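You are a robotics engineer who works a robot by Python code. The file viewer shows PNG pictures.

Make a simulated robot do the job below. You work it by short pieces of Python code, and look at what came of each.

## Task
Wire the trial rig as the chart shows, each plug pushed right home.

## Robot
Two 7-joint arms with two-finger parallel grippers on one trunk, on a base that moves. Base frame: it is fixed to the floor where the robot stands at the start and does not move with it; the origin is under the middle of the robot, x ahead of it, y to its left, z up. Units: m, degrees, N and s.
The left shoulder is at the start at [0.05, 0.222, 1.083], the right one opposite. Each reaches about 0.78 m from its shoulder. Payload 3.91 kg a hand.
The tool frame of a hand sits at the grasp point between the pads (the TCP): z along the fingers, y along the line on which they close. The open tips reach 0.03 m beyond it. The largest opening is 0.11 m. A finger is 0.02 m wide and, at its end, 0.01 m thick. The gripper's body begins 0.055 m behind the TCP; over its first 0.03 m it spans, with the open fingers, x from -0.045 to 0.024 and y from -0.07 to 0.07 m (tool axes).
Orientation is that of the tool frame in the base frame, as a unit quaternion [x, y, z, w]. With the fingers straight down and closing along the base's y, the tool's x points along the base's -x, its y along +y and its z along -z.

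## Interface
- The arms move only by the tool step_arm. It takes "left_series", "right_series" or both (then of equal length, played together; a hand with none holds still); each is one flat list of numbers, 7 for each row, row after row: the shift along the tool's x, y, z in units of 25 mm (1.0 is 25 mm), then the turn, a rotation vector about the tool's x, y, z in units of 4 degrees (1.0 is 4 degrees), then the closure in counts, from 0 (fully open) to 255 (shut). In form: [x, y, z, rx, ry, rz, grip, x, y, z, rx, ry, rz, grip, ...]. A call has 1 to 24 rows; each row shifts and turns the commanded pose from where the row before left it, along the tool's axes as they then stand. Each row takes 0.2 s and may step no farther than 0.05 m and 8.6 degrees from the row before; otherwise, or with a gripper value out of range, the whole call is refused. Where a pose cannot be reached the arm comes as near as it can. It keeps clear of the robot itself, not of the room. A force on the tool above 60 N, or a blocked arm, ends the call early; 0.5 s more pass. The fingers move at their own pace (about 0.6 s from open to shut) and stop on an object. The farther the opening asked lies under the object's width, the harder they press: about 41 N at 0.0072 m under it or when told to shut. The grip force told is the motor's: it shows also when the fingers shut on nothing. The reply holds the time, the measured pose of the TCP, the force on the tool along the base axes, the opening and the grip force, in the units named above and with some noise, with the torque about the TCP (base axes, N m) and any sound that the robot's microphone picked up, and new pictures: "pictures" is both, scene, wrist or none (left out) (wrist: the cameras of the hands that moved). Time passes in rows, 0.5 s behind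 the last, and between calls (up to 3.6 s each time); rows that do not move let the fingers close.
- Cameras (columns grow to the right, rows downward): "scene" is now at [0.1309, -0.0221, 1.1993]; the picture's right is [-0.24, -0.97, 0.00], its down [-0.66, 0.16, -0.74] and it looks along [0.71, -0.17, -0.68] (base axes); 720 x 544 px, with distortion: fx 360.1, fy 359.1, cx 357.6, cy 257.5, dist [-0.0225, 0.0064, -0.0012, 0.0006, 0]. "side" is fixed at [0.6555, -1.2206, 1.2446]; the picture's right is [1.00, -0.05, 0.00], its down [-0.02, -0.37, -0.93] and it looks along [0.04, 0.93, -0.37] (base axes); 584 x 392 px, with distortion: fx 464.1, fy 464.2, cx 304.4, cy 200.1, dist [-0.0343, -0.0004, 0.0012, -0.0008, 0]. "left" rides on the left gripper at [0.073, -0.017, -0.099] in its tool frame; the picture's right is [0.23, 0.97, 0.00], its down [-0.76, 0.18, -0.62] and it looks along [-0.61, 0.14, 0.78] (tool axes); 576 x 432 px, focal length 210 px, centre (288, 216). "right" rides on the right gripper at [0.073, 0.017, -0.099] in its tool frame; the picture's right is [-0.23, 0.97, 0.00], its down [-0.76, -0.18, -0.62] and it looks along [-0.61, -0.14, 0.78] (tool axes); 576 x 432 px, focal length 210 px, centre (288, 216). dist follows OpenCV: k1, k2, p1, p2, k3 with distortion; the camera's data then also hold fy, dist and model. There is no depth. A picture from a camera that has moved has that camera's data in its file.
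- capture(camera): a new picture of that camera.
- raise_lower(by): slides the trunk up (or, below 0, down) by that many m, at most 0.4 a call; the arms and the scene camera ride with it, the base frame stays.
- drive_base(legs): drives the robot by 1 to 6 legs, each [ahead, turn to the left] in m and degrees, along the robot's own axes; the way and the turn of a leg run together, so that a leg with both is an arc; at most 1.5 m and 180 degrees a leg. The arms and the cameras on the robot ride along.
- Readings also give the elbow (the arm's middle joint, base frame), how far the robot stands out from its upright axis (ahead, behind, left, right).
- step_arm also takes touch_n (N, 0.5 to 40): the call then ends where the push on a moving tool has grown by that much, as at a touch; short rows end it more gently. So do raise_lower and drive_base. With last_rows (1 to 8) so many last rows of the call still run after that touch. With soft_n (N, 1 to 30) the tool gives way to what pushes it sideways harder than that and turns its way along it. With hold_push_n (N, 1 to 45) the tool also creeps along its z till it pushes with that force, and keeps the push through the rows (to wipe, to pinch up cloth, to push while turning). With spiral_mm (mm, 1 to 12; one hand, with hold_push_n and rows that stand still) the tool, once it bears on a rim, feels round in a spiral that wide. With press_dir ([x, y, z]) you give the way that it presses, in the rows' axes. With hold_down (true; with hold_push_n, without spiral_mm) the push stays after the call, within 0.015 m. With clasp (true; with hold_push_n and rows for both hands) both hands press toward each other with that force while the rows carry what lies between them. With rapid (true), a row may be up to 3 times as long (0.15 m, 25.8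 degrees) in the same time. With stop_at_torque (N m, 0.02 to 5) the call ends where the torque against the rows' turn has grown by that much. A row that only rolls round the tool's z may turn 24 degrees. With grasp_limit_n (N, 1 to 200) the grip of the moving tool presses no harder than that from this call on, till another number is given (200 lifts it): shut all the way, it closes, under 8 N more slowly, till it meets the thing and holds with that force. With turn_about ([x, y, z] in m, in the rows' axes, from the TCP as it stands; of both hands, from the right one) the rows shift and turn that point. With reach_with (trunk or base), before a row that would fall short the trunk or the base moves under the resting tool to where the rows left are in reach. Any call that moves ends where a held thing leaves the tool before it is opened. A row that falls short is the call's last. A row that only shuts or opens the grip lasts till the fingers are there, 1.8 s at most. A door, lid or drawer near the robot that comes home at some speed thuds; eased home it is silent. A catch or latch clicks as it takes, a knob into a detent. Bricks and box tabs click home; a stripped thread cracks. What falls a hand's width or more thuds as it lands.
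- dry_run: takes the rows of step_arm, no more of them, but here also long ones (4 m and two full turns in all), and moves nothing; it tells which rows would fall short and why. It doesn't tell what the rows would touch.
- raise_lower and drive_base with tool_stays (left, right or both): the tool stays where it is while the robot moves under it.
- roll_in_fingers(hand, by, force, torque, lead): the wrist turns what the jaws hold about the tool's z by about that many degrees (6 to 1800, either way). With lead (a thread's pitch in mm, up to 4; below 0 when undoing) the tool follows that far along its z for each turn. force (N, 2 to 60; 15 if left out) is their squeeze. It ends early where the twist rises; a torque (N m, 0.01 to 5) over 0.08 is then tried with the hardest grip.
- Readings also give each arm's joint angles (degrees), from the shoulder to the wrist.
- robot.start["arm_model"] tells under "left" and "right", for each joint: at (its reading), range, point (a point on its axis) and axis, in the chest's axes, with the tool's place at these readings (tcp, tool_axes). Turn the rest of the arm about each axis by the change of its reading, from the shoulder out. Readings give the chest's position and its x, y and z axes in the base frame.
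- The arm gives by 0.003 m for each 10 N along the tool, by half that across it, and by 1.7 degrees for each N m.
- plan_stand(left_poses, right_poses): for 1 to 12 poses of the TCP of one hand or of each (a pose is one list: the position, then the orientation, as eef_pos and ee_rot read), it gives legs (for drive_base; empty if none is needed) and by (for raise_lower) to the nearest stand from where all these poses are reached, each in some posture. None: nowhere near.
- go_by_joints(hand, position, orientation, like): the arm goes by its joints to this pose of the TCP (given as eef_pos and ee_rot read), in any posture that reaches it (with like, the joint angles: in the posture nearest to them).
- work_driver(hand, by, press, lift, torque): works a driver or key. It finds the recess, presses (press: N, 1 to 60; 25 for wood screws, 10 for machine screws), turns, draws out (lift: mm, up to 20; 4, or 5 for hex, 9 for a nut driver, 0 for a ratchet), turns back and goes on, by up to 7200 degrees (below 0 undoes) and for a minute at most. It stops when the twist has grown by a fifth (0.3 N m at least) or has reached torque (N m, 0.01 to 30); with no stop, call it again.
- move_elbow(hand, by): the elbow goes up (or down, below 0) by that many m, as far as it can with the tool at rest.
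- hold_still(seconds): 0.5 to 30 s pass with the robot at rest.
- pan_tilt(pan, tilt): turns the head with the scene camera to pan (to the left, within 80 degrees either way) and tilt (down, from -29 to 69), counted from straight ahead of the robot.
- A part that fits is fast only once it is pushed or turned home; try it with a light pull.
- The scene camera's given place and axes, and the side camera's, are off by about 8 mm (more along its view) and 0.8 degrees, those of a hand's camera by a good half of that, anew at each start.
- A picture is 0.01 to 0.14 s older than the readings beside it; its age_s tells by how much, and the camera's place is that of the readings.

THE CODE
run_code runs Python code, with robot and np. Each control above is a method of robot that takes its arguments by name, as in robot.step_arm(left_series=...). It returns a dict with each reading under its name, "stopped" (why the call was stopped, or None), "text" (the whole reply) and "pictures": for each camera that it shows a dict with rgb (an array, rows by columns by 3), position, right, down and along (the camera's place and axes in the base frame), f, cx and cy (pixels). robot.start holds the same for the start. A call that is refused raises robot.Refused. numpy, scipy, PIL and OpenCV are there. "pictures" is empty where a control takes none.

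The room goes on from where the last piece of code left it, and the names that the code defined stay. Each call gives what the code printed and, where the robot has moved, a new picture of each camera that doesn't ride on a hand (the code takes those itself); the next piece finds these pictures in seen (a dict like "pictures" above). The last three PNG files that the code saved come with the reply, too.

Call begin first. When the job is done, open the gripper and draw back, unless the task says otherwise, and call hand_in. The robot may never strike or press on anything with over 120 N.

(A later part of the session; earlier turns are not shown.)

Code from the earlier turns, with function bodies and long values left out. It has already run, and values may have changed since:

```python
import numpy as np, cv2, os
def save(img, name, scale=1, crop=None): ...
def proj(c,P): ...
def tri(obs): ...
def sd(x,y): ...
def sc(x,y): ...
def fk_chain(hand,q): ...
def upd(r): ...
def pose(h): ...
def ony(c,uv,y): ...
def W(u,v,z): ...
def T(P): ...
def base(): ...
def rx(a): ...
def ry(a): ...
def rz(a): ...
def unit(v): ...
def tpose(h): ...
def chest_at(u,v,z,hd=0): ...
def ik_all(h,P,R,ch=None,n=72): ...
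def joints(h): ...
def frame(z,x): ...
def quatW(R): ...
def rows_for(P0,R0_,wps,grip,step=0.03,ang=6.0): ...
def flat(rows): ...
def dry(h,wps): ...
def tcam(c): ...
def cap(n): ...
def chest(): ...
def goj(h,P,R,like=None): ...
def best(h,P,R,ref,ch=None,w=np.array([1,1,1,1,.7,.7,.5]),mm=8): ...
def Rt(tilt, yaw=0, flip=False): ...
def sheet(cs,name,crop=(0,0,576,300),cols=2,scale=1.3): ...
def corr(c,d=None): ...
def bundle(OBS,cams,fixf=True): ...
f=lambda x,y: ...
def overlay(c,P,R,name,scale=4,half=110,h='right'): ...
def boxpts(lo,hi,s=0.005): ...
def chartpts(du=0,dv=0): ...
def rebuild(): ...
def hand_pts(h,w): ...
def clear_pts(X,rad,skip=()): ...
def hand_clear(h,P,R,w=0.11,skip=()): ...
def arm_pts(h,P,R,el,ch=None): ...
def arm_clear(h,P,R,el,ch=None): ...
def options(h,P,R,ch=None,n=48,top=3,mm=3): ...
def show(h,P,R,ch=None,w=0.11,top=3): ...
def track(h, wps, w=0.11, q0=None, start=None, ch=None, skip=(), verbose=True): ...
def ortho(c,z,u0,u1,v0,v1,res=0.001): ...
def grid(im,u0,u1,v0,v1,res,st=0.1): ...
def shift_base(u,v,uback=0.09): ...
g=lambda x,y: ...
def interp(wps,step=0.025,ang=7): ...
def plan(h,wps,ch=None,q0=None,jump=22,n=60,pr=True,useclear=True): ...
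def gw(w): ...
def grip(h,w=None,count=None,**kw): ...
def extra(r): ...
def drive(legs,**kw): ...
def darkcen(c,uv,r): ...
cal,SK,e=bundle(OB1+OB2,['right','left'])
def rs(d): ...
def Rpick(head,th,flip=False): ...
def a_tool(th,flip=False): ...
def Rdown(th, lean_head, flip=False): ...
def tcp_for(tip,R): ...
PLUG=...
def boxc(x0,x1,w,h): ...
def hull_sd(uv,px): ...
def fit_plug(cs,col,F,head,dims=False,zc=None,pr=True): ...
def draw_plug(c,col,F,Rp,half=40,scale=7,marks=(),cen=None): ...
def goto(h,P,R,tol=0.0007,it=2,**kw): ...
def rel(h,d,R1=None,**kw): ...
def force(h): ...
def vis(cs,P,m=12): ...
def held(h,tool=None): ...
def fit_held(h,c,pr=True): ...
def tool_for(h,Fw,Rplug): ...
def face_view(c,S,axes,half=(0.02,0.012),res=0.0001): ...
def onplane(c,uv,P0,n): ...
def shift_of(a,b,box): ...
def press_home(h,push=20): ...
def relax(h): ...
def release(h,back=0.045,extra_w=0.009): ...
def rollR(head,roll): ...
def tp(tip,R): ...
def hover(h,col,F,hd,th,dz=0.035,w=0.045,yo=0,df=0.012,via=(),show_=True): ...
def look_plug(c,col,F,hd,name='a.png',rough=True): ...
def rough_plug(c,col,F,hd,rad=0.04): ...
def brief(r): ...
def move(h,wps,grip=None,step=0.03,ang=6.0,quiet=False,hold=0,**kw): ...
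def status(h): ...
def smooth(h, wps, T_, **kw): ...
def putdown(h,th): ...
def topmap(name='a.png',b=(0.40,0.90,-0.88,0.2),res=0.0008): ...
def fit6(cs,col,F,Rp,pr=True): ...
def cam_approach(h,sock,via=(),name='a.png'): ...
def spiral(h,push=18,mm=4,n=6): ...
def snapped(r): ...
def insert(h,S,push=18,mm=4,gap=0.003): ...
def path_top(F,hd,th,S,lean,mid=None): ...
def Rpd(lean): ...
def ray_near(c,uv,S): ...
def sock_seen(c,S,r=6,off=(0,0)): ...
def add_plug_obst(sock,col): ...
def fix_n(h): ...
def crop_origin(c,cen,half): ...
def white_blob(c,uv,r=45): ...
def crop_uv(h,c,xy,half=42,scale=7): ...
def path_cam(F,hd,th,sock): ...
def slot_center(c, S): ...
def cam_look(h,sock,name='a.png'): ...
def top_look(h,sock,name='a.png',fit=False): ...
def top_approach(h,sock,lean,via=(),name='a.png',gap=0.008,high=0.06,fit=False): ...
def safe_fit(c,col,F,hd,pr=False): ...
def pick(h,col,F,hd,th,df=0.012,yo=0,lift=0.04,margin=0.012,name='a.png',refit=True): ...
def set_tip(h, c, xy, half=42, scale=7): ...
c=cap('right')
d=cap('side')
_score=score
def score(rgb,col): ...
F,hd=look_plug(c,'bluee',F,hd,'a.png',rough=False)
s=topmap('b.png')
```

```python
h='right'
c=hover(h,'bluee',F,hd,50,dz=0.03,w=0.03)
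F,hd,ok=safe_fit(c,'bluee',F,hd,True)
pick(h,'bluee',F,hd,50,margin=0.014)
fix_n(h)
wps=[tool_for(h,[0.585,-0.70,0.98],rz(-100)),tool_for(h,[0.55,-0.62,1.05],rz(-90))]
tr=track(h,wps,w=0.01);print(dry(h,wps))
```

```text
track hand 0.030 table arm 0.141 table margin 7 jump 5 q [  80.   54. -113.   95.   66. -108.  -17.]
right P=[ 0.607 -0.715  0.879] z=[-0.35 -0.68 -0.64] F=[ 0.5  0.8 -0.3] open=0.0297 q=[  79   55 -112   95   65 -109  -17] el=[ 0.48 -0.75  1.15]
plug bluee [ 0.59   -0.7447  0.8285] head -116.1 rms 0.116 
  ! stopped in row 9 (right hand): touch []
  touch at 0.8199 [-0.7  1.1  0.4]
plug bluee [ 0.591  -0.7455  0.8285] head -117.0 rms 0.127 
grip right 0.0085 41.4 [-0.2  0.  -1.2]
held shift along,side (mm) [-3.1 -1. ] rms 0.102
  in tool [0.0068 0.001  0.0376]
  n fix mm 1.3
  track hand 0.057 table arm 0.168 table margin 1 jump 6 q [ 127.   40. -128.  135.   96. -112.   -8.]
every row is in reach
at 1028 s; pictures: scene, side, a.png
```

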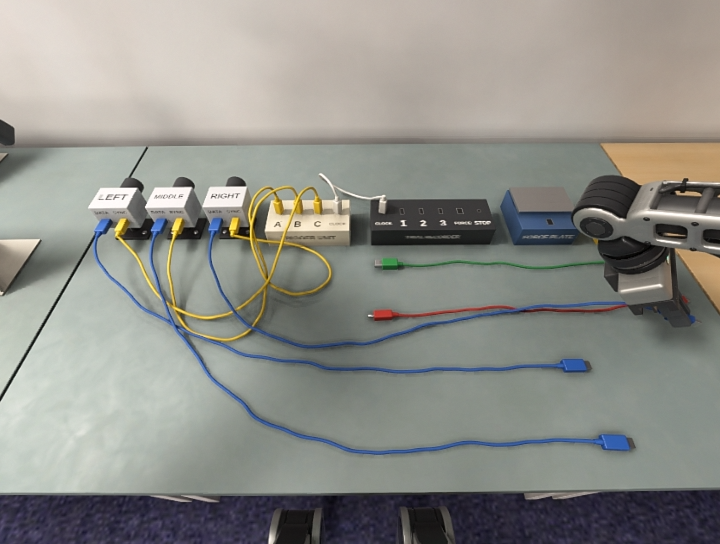

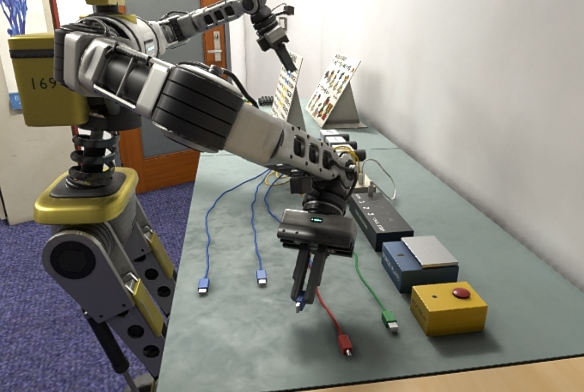

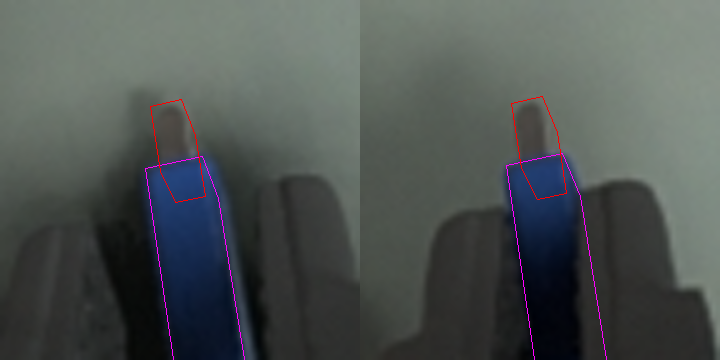

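```python
wps=[tool_for(h,[0.585,-0.71,0.96],rz(-100)@ry(15)),tool_for(h,[0.56,-0.66,1.02],rz(-90)@ry(25))]
tr=track(h,wps,w=0.01);t_=dry(h,wps);print(t_)
assert tr and t_.startswith('every')
move(h,wps,step=0.02,ang=5,hold=2)
s=topmap('b.png')
```

```text
track hand 0.057 table arm 0.175 table margin 4 jump 6 q [ 117.   73. -111.  133.   85. -110.  -34.]
every row is in reach
right P=[ 0.561 -0.637  1.051] z=[-0.   -0.42 -0.91] F=[ 0.5 -0.2  0.4] open=0.0085 q=[ 101   74  -94  134   83 -114  -34] el=[ 0.4  -0.79  1.21]
at 1031 s; pictures: scene, side, b.png
```

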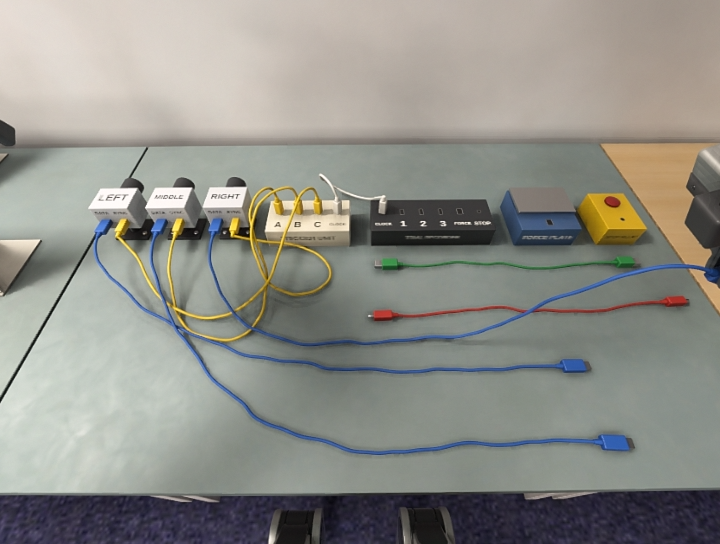

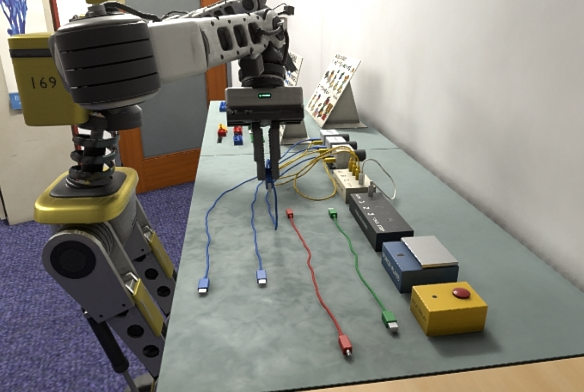

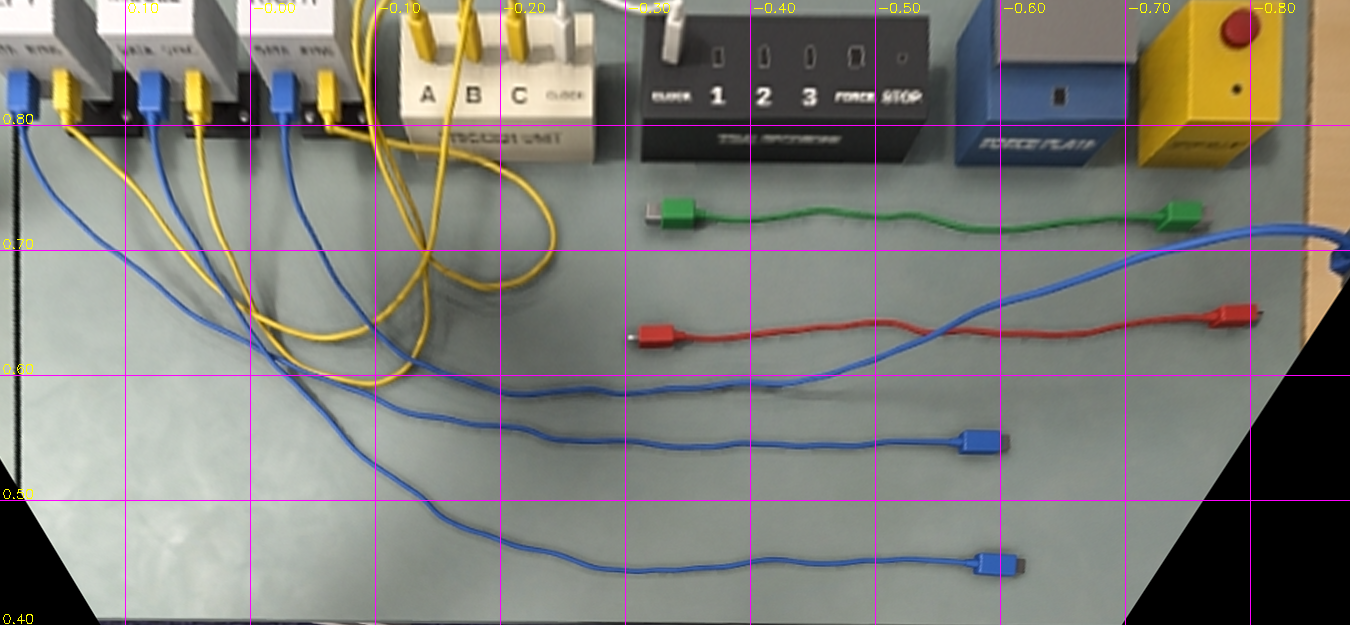

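```python
wps=[tool_for(h,[0.575,-0.72,0.93],rz(-95)@ry(10)),tool_for(h,[0.565,-0.755,0.85],rz(-97))]
tr=track(h,wps,w=0.01);t_=dry(h,wps);print(t_)
assert tr and t_.startswith('every')
move(h,wps,step=0.015,ang=5,hold=2)
Fb=putdown(h,50);print(Fb)
c=cap(h);save(c,'a.png',1.5)
s=topmap('b.png')
```

```text
track hand 0.022 table arm 0.133 table margin 1 jump 5 q [  56.   66.  -90.  114.   39. -112.  -30.]
every row is in reach
right P=[ 0.57  -0.722  0.869] z=[-0.09 -0.76 -0.65] F=[-0.4  0.8 -0.3] open=0.0085 q=[  79   64 -117  114   48 -105  -23] el=[ 0.44 -0.77  1.14]
  ! stopped in row 9 (right hand): touch []
grip right 0.0196 0.1 [ 0.9 -1.4 -0.6]
[ 0.5654 -0.7548  0.829 ]
at 1040 s; pictures: scene, side, a.png, b.png
```

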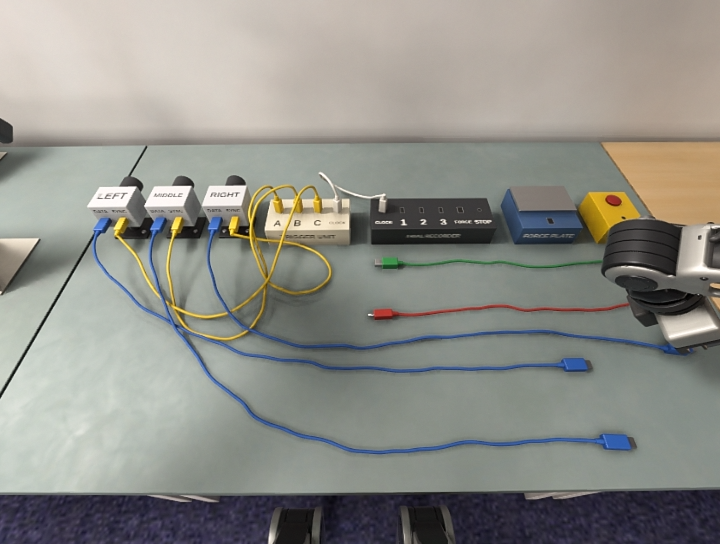

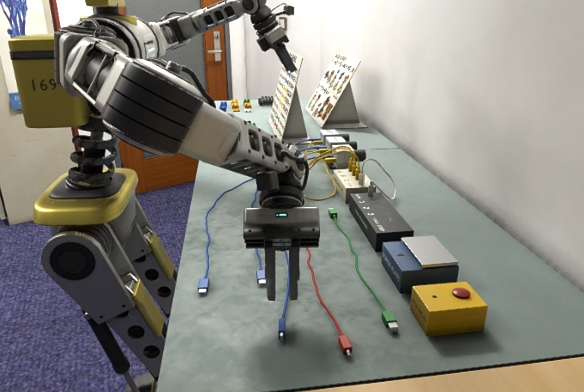

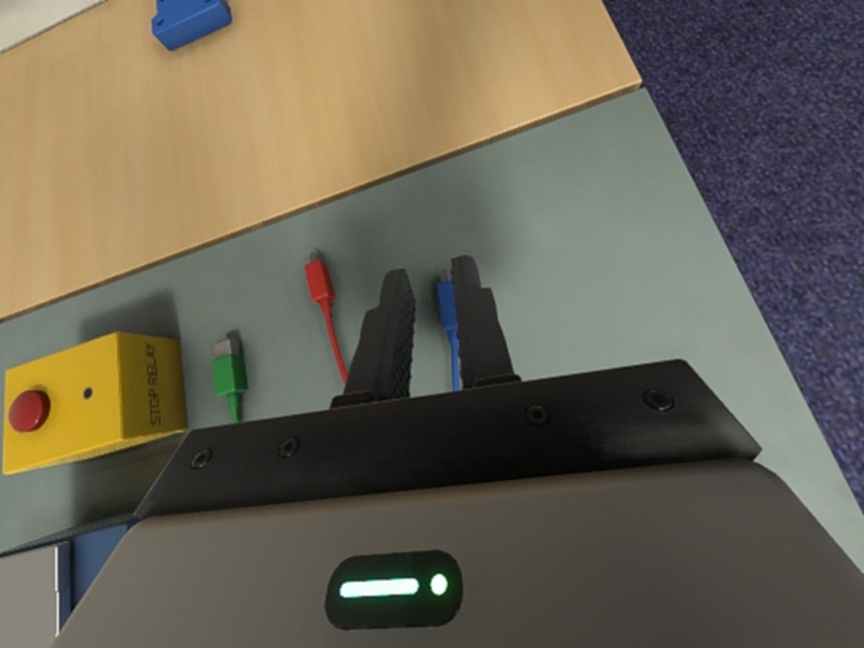

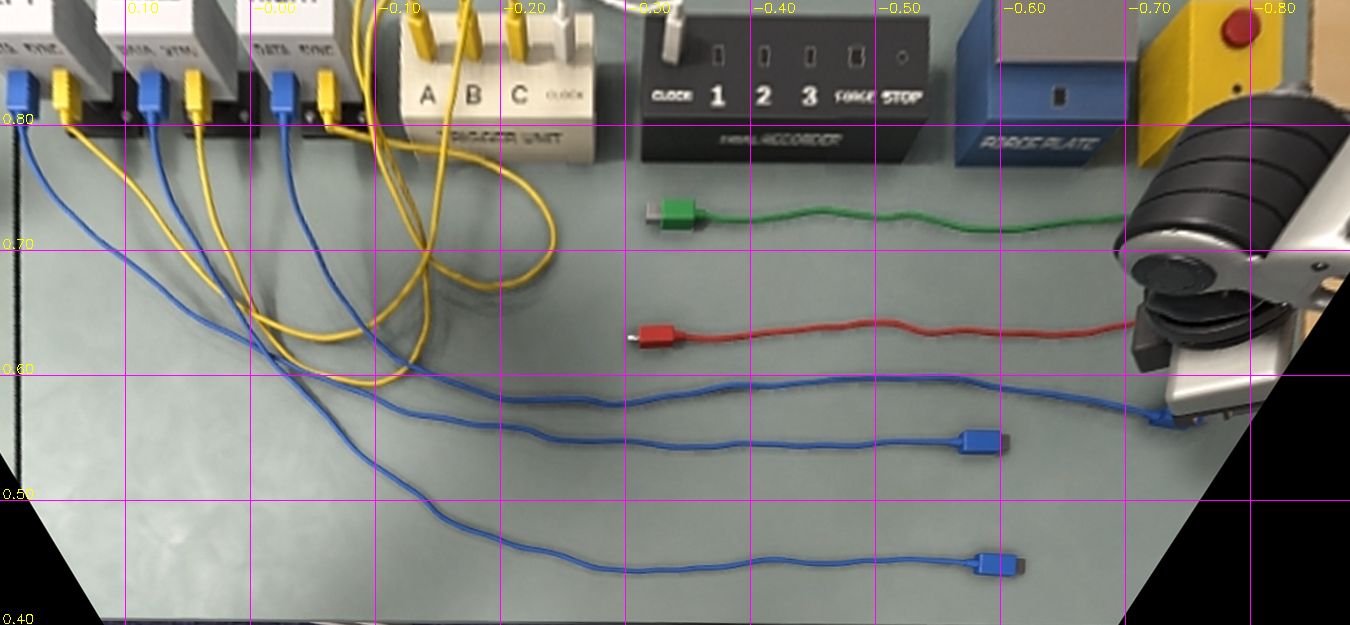

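```python
rel(h,[0,0,0.04])
Fg,hg=rough_plug(s,'green',[0.73,-0.332,0.827],90);Fr,hr=rough_plug(s,'red',[0.633,-0.314,0.827],92);print(Fg,hg,Fr,hr)
for y0 in (-90,90):
    wps=[(np.array([0.68,-0.5,0.97]),Rt(10,-90))]+([(np.array([0.70,-0.4,0.97]),Rt(0,0))] if y0==90 else [])
    wps+=[tp([0.73,-0.344,0.88],Rt(0,y0)),tp([0.73,-0.344,0.822],Rt(0,y0)),tp([0.71,-0.37,0.89],Rt(0,y0+30)),tp([0.66,-0.52,0.92],Rt(0,y0+100)),tp([0.685,-0.68,0.88],Rt(0,y0+170)),tp([0.69,-0.73,0.822],Rt(0,y0+180))]
    print(y0);track(h,wps,w=0.03);print(dry(h,wps))
```

```text
[ 0.7267 -0.332   0.827 ] 87.97878297659935 [ 0.6292 -0.3136  0.8265] 92.22391058798456
-90
  track hand 0.001 table arm 0.183 table margin 1 jump 169 q [ 106.   59. -145.   81.  -72.   52.  -78.]
right hand would fall short: row 18, 19, 20, 21 (row 18: joint 7 at its end (1 is at the shoulder); short by 0.034 m and 15.0 degrees; another posture of the arm reaches the last pose; with reach_with the robot looks for a place from which the rows are in reach)
90
  track hand 0.001 table arm 0.183 table margin 0 jump 181 q [ 106.   59. -145.   81.  108.  -52.  -78.]
right hand would fall short: row 15, 16, 17, 18, 19, 20, 21, 22, 23, 24 (row 15: joint 7 at its end (1 is at the shoulder); short by 0.003 m and 3.0 degrees; another posture of the arm reaches the last pose; with reach_with the robot looks for a place from which the rows are in reach)
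at 1041 s; pictures: scene, side
```

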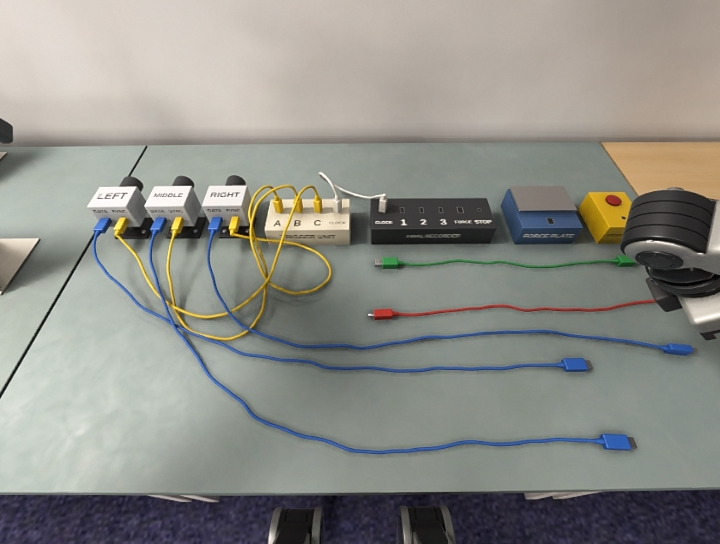

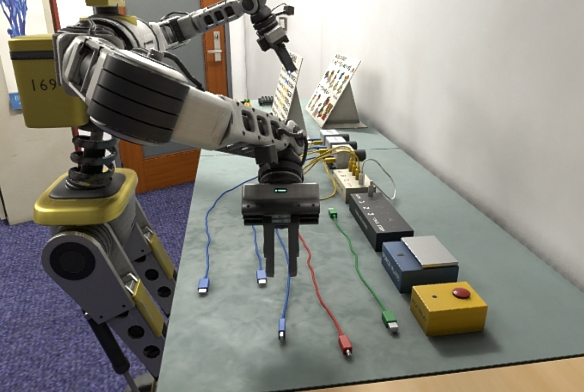

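```python
pre=[(np.array([0.66,-0.55,0.97]),Rt(5,-130)),(np.array([0.68,-0.42,0.97]),Rt(0,-200))]
wps=pre+[tp([0.727,-0.344,0.88],Rt(0,90)),tp([0.727,-0.344,0.822],Rt(0,90))]
tr=track(h,wps,w=0.03);print(dry(h,wps))
w2=[tp([0.71,-0.37,0.89],Rt(0,120)),tp([0.66,-0.52,0.92],Rt(0,190)),tp([0.685,-0.68,0.88],Rt(0,260)),tp([0.69,-0.73,0.822],Rt(0,270))]
track(h,w2,w=0.03,q0=tr[1],start=wps[-1])
print(hand_clear(h,*tp([0.727,-0.344,0.822],Rt(0,90)),0.03,('table',)))
```

```text
track hand 0.001 table arm 0.183 table margin 2 jump 7 q [ 71.  18. -90.  78.  74. -81. 151.]
every row is in reach
  track hand 0.001 table arm 0.183 table margin 26 jump 9 q [  91.   65. -120.   81.   95.  -61.  -75.]
(0.0170045586849465, 'rec')
at 1041 s; pictures: scene, side
```

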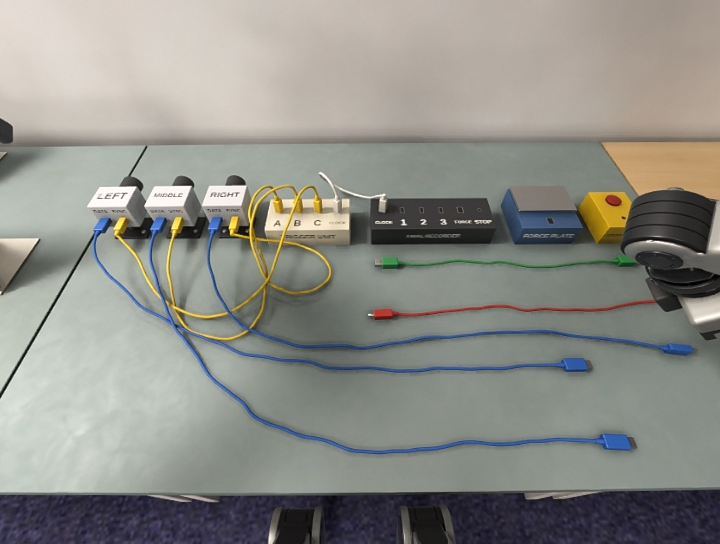

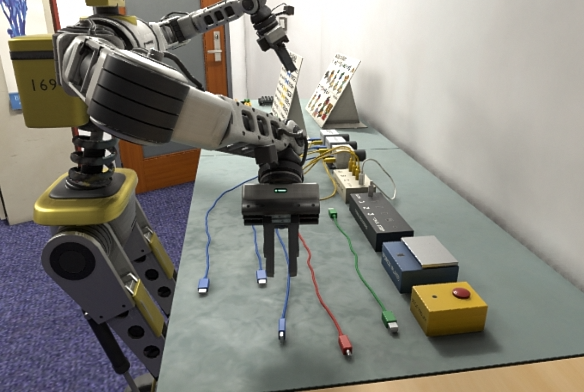

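```python
c=hover(h,'green',Fg,hg,0,dz=0.04,w=0.035,via=pre)
F,hd=look_plug(c,'green',Fg,hg,'a.png')
save(c,'b.png',1.5)
```

```text
track hand 0.021 rec arm 0.217 table margin 2 jump 7 q [ 75.  19. -89.  81.  77. -84. 155.]
right P=[ 0.724 -0.345  0.888] z=[-0.   -0.01 -1.  ] F=[-0.5 -0.8  0.8] open=0.0348 q=[ 74  18 -88  81  75 -85 154] el=[ 0.58 -0.59  1.11]
plug green [ 0.7308 -0.3344  0.827 ] head 89.7 rms 0.162
at 1049 s; pictures: scene, side, a.png, b.png
```

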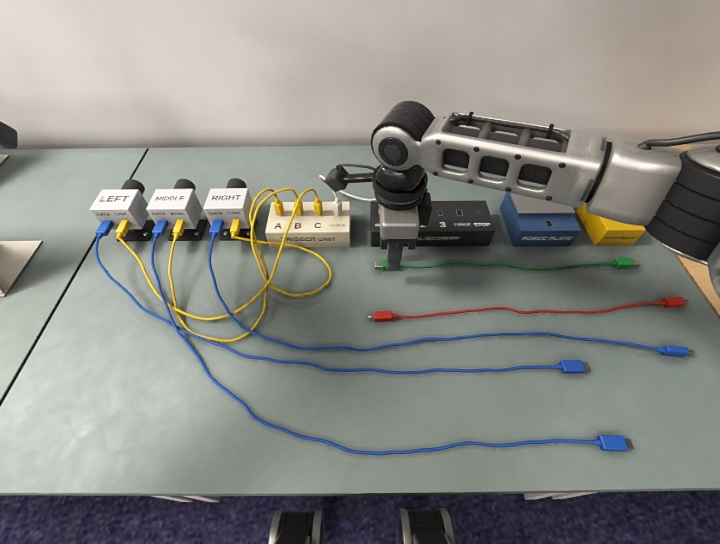

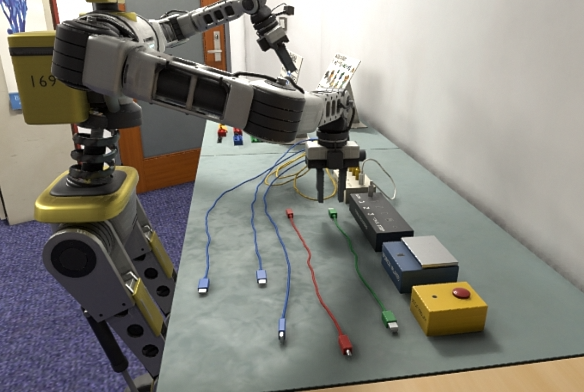

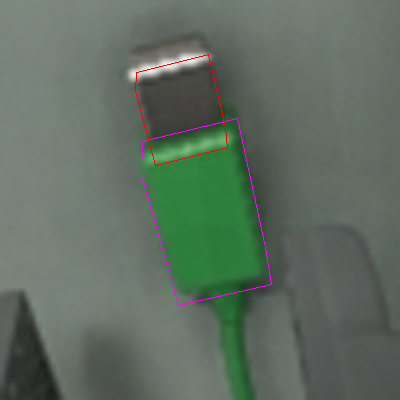

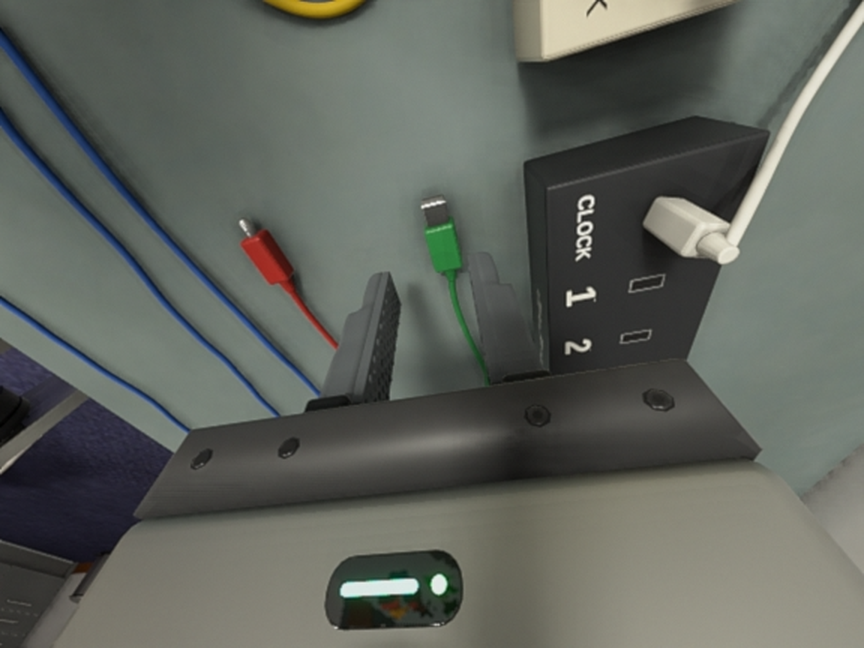

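```python
pick(h,'green',F,hd,0,refit=False,name=None,lift=0.03)
w2=[tp([0.715,-0.37,0.885],Rt(0,120)),tp([0.675,-0.50,0.91],Rt(0,190)),tp([0.683,-0.66,0.875],Rt(0,255)),tp([0.688,-0.73,0.835],Rt(0,270))]
tr=track(h,w2,w=0.016);t_=dry(h,w2);print(t_);assert tr and t_.startswith('every')
move(h,w2,step=0.02,ang=6,hold=2)
s=topmap('b.png')
```

```text
! stopped in row 11 (right hand): touch []
  touch at 0.8189 [0.4 0.4 0.6]
grip right 0.0146 41.2 [ 0.4 -0.4  0.1]
  in tool [0.0109 0.     0.0261]
  track hand 0.014 table arm 0.196 table margin 25 jump 9 q [  93.   66. -121.   83.   95.  -62.  -75.]
every row is in reach
right P=[ 0.689 -0.731  0.863] z=[-0. -0. -1.] F=[ 0.6  0.2 -0.5] open=0.0146 q=[ 72  68 -92  82  86 -70 -75] el=[ 0.42 -0.78  1.15]
at 1064 s; pictures: scene, side, b.png
```

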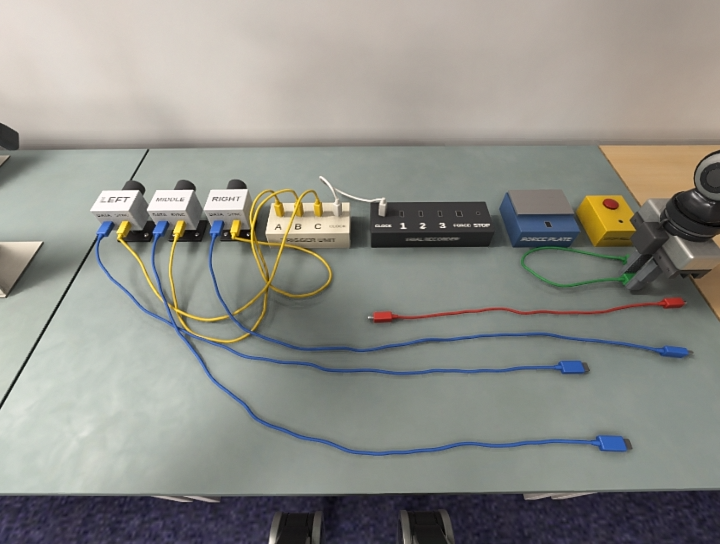

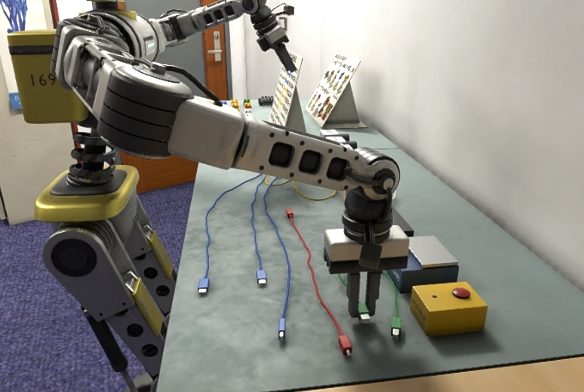

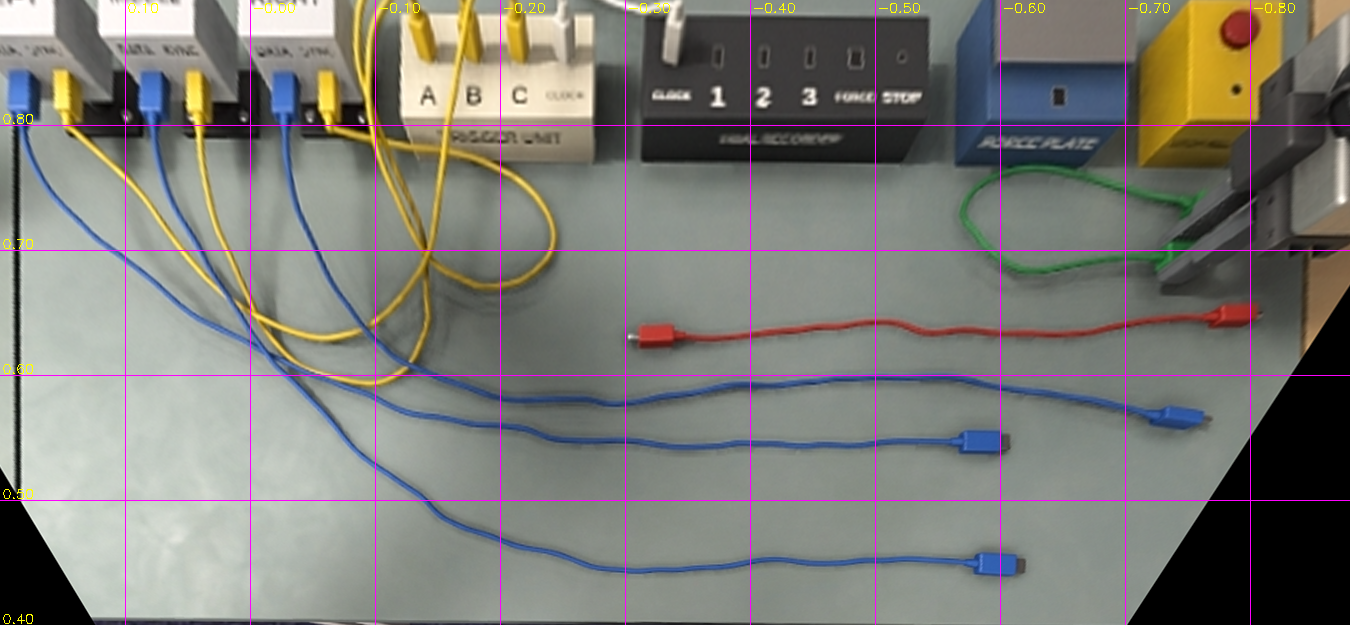

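```python
print(putdown(h,0))
c0=cap(h);save(c0,'b.png',1.5)
via=[(np.array([0.67,-0.66,0.95]),Rt(0,-120)),(np.array([0.65,-0.48,0.95]),Rt(0,-190))]
c=hover(h,'red',Fr,hr,0,dz=0.04,w=0.035,via=via)
F,hd=look_plug(c,'red',Fr,hr,'a.png')
```

```text
! stopped in row 9 (right hand): touch []
grip right 0.0276 0.0 [-0.4  0.6  0.5]
[ 0.6874 -0.7398  0.827 ]
  track hand 0.040 table arm 0.170 table margin 7 jump 9 q [ 59.  21. -77. 103.  62. -97. 165.]
right P=[ 0.626 -0.323  0.889] z=[ 0. -0. -1.] F=[ 0.1 -0.1  0. ] open=0.0349 q=[ 68  22 -87 103  69 -90 169] el=[ 0.56 -0.61  1.08]
plug red [ 0.6325 -0.3138  0.8265] head 93.0 rms 0.121
at 1077 s; pictures: scene, side, b.png, a.png
```

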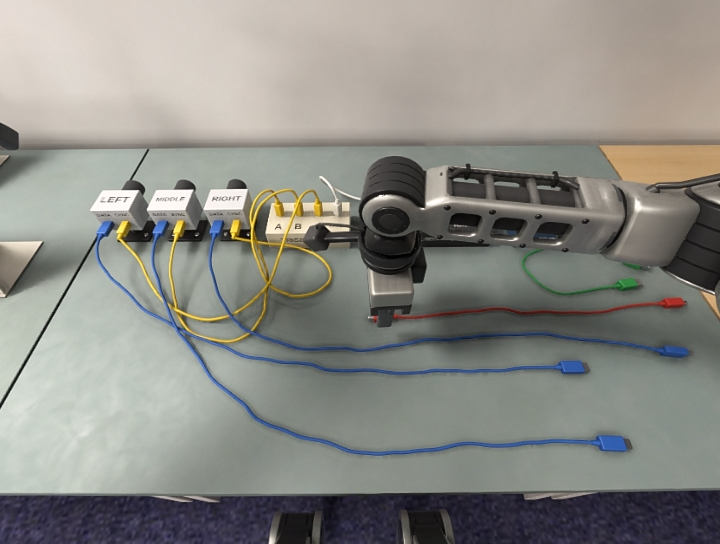

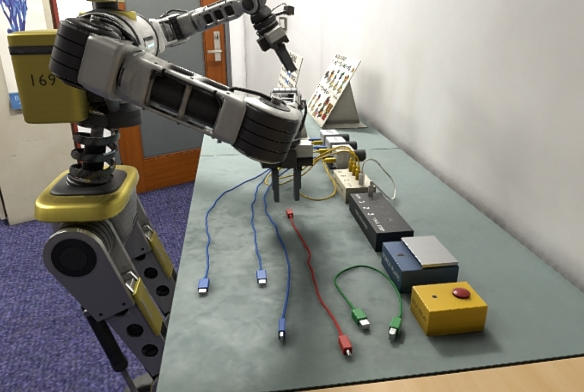

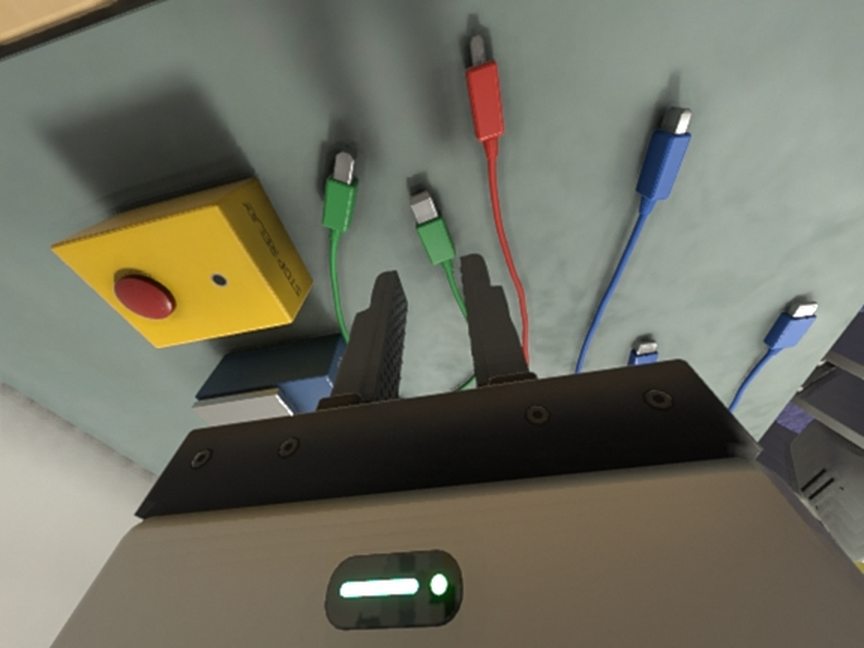

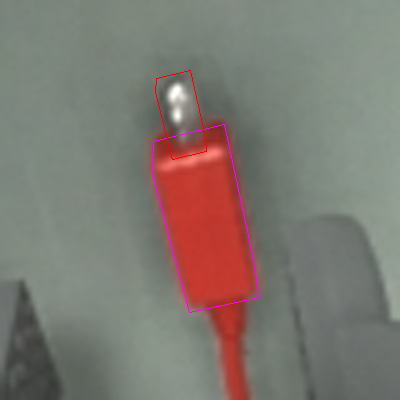

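```python
pick(h,'red',F,hd,0,yo=5,refit=False,name=None,lift=0.03)
w2=[tp([0.625,-0.36,0.885],Rt(0,120)),tp([0.60,-0.50,0.92],Rt(0,190)),tp([0.605,-0.68,0.88],Rt(0,255)),tp([0.607,-0.77,0.84],Rt(0,270))]
tr=track(h,w2,w=0.016);t_=dry(h,w2);print(t_);assert tr and t_.startswith('every')
move(h,w2,step=0.02,ang=6,hold=2)
s=topmap('b.png');c=cap(h);save(c,'a.png',1.5)
```

```text
! stopped in row 11 (right hand): touch []
  touch at 0.8209 [-0.6  0.8  1.1]
grip right 0.0116 41.1 [-0.1 -0.3  0.6]
  in tool [0.0154 0.     0.0233]
  track hand 0.019 table arm 0.202 table margin 0 jump 9 q [ 117.   81. -147.   96.   92.  -60.  -78.]
every row is in reach
right P=[ 0.605 -0.769  0.871] z=[ 0. -0. -1.] F=[-0.7  0.4 -0.3] open=0.0116 q=[ 66  85 -89  96  85 -68 -78] el=[ 0.34 -0.81  1.17]
at 1091 s; pictures: scene, side, b.png, a.png
```

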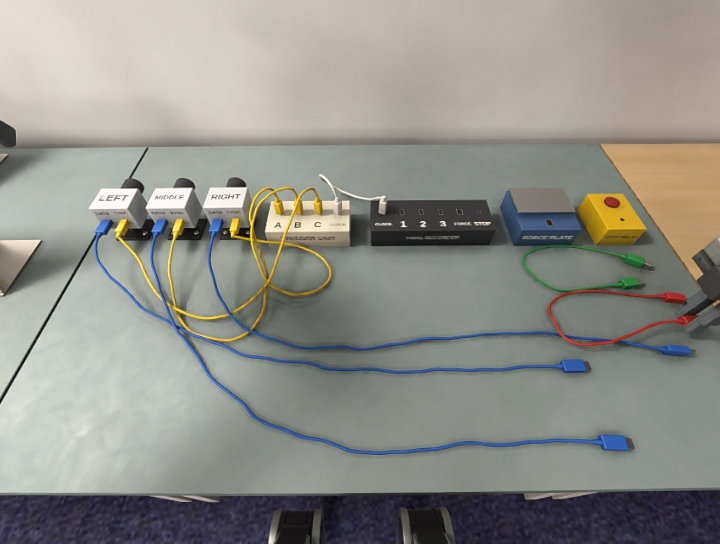

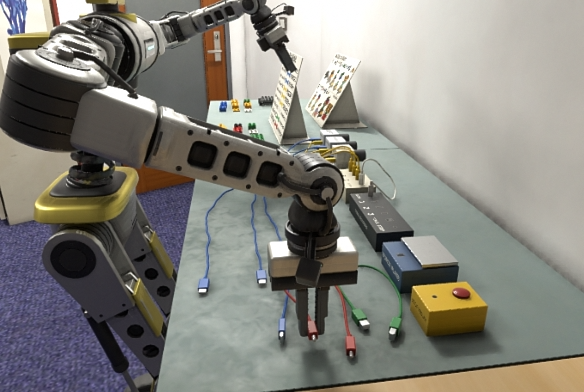

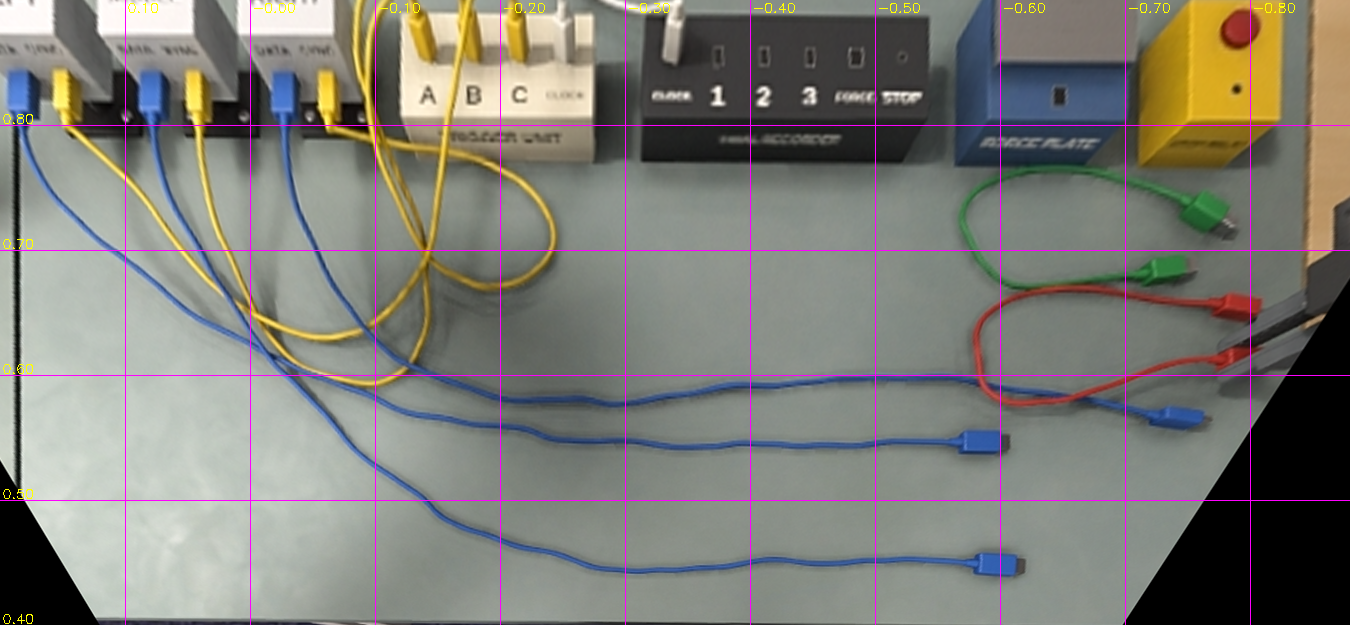

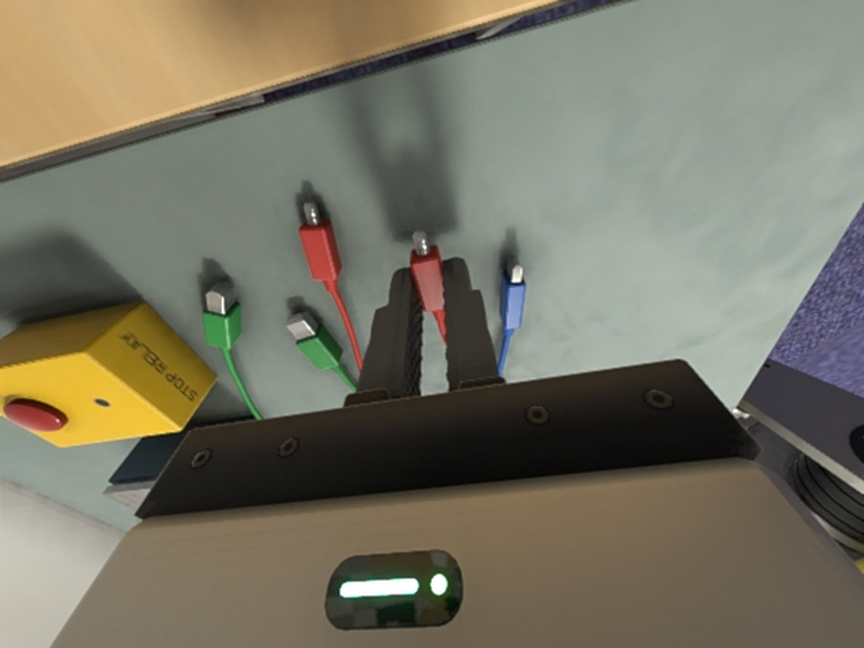

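```python
move(h,[tp([0.612,-0.775,0.835],Rt(0,250))],step=0.01,hold=2)
print(putdown(h,0))
rel(h,[0,0,0.03])
s=topmap('b.png')
F,hd=rough_plug(s,'bluee',[0.565,-0.755,0.8285],-97);print(F,hd)
```

```text
right P=[ 0.615 -0.776  0.863] z=[-0.  0. -1.] F=[-0.4  0.7 -0.6] open=0.0116 q=[ 65  83 -88  93  86 -67 -59] el=[ 0.35 -0.8   1.17]
  ! stopped in row 9 (right hand): touch []
grip right 0.0239 0.5 [ 0.4 -0.2  0.8]
[ 0.6081 -0.7895  0.8288]
[ 0.5634 -0.75    0.8285] -90.23711200147193
at 1099 s; pictures: scene, side, b.png
```

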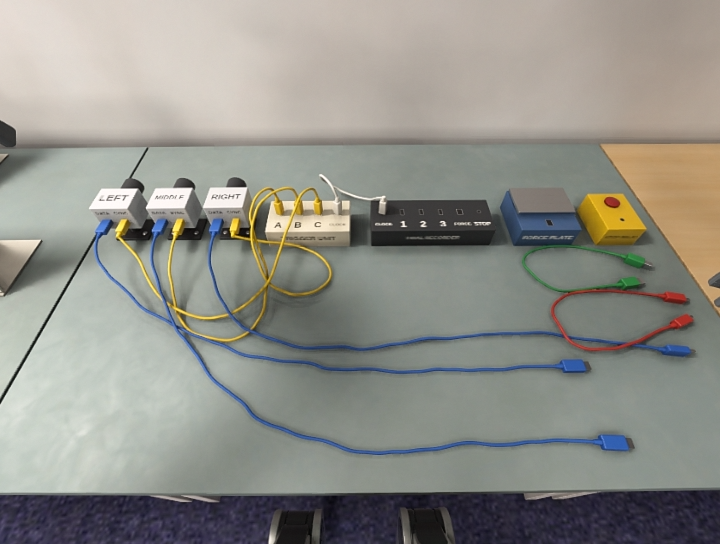

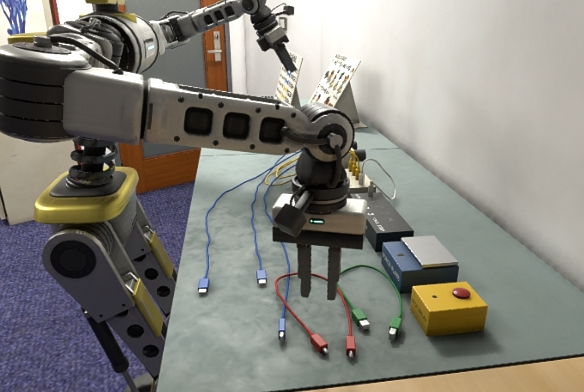

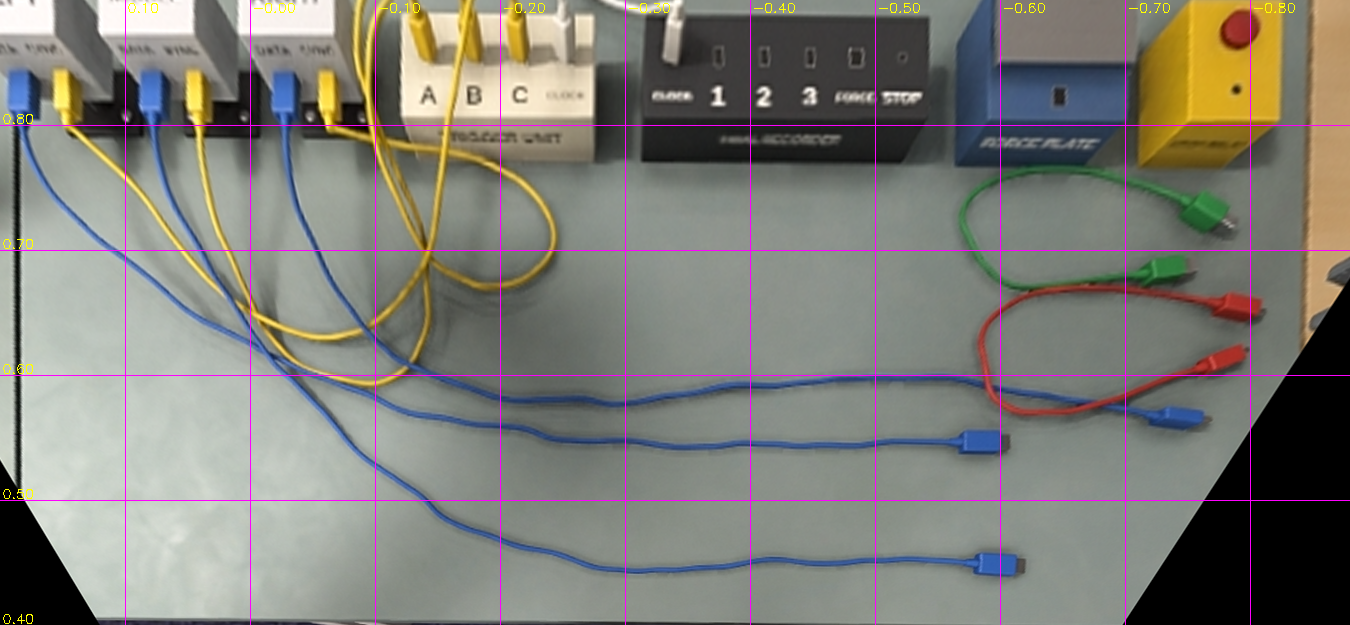

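```python
hd=-97
c=hover(h,'bluee',F,hd,50,dz=0.03,w=0.03,via=[(np.array([0.58,-0.74,0.93]),Rt(30,-100))])
F,hd=fit_plug([c],'bluee',F,hd);F,hd=look_plug(c,'bluee',F,hd,'b.png',rough=False)
```

```text
track hand 0.030 table arm 0.141 table margin 4 jump 18 q [  98.   55. -142.  115.   58.  -96.  -14.]
right P=[ 0.567 -0.713  0.876] z=[-0.09 -0.76 -0.64] F=[ 0.9 -0.3 -0.8] open=0.0297 q=[  60   65  -95  115   41 -112  -27] el=[ 0.42 -0.78  1.12]
plug bluee [ 0.5656 -0.756   0.8285] head -99.0 rms 0.134 
plug bluee [ 0.5656 -0.756   0.8285] head -99.0 rms 0.134
at 1101 s; pictures: scene, side, b.png
```

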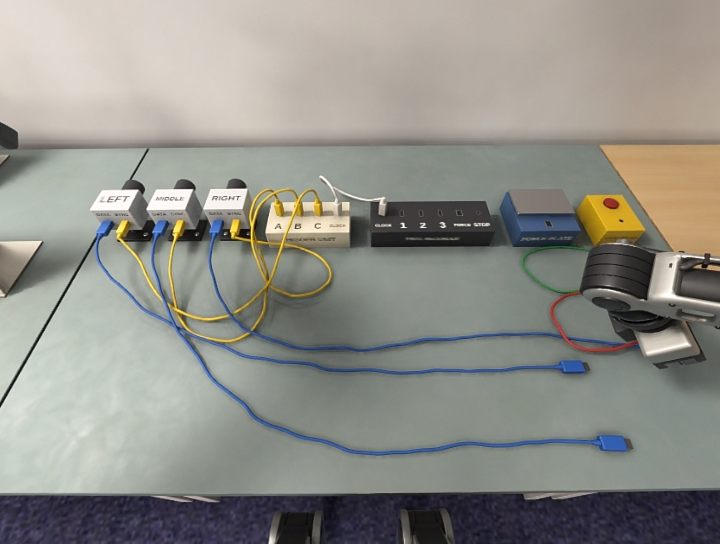

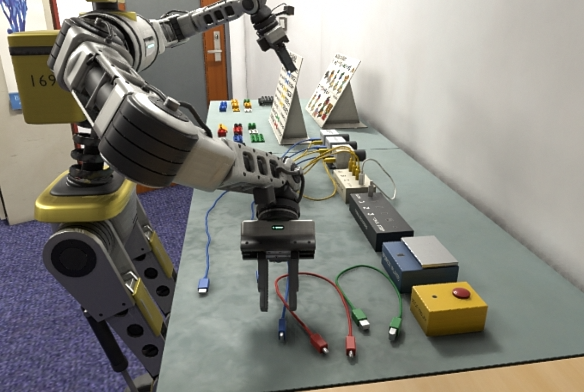

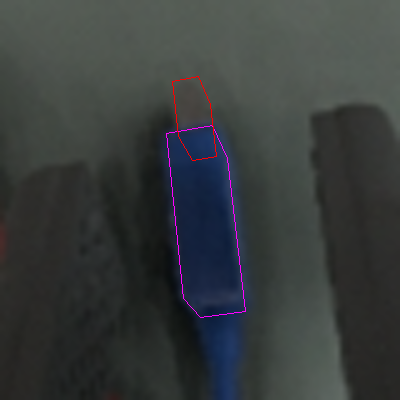

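```python
pick(h,'bluee',F,hd,50,margin=0.013,lift=0.015)
fix_n(h)
wps=[tool_for(h,[0.52,-0.745,0.86],rz(-100)@ry(10)),tool_for(h,[0.50,-0.71,0.94],rz(-100)@ry(30))]
tr=track(h,wps,w=0.01);t_=dry(h,wps);print(t_)
assert tr and t_.startswith('every')
move(h,wps,step=0.012,ang=5,hold=2)
s=topmap('b.png')
```

```text
! stopped in row 10 (right hand): touch []
  touch at 0.8192 [-1.1  0.  -0.5]
plug bluee [ 0.5671 -0.7565  0.8285] head -97.1 rms 0.242 
grip right 0.0087 40.8 [ 0.1  0.6 -0.8]
held shift along,side (mm) [-0.8  0.8] rms 0.125
  in tool [ 0.0085 -0.0008  0.0396]
  n fix mm 1.3
  track hand 0.021 table arm 0.141 table margin 5 jump 35 q [ 132.   97. -139.  139.   69. -104.  -38.]
every row is in reach
right P=[ 0.502 -0.69   0.977] z=[-0.06 -0.34 -0.94] F=[-0.3 -0.2  0.2] open=0.0087 q=[ 68  95 -78 138  72 -98 -36] el=[ 0.3  -0.81  1.2 ]
at 1112 s; pictures: scene, side, a.png, b.png
```

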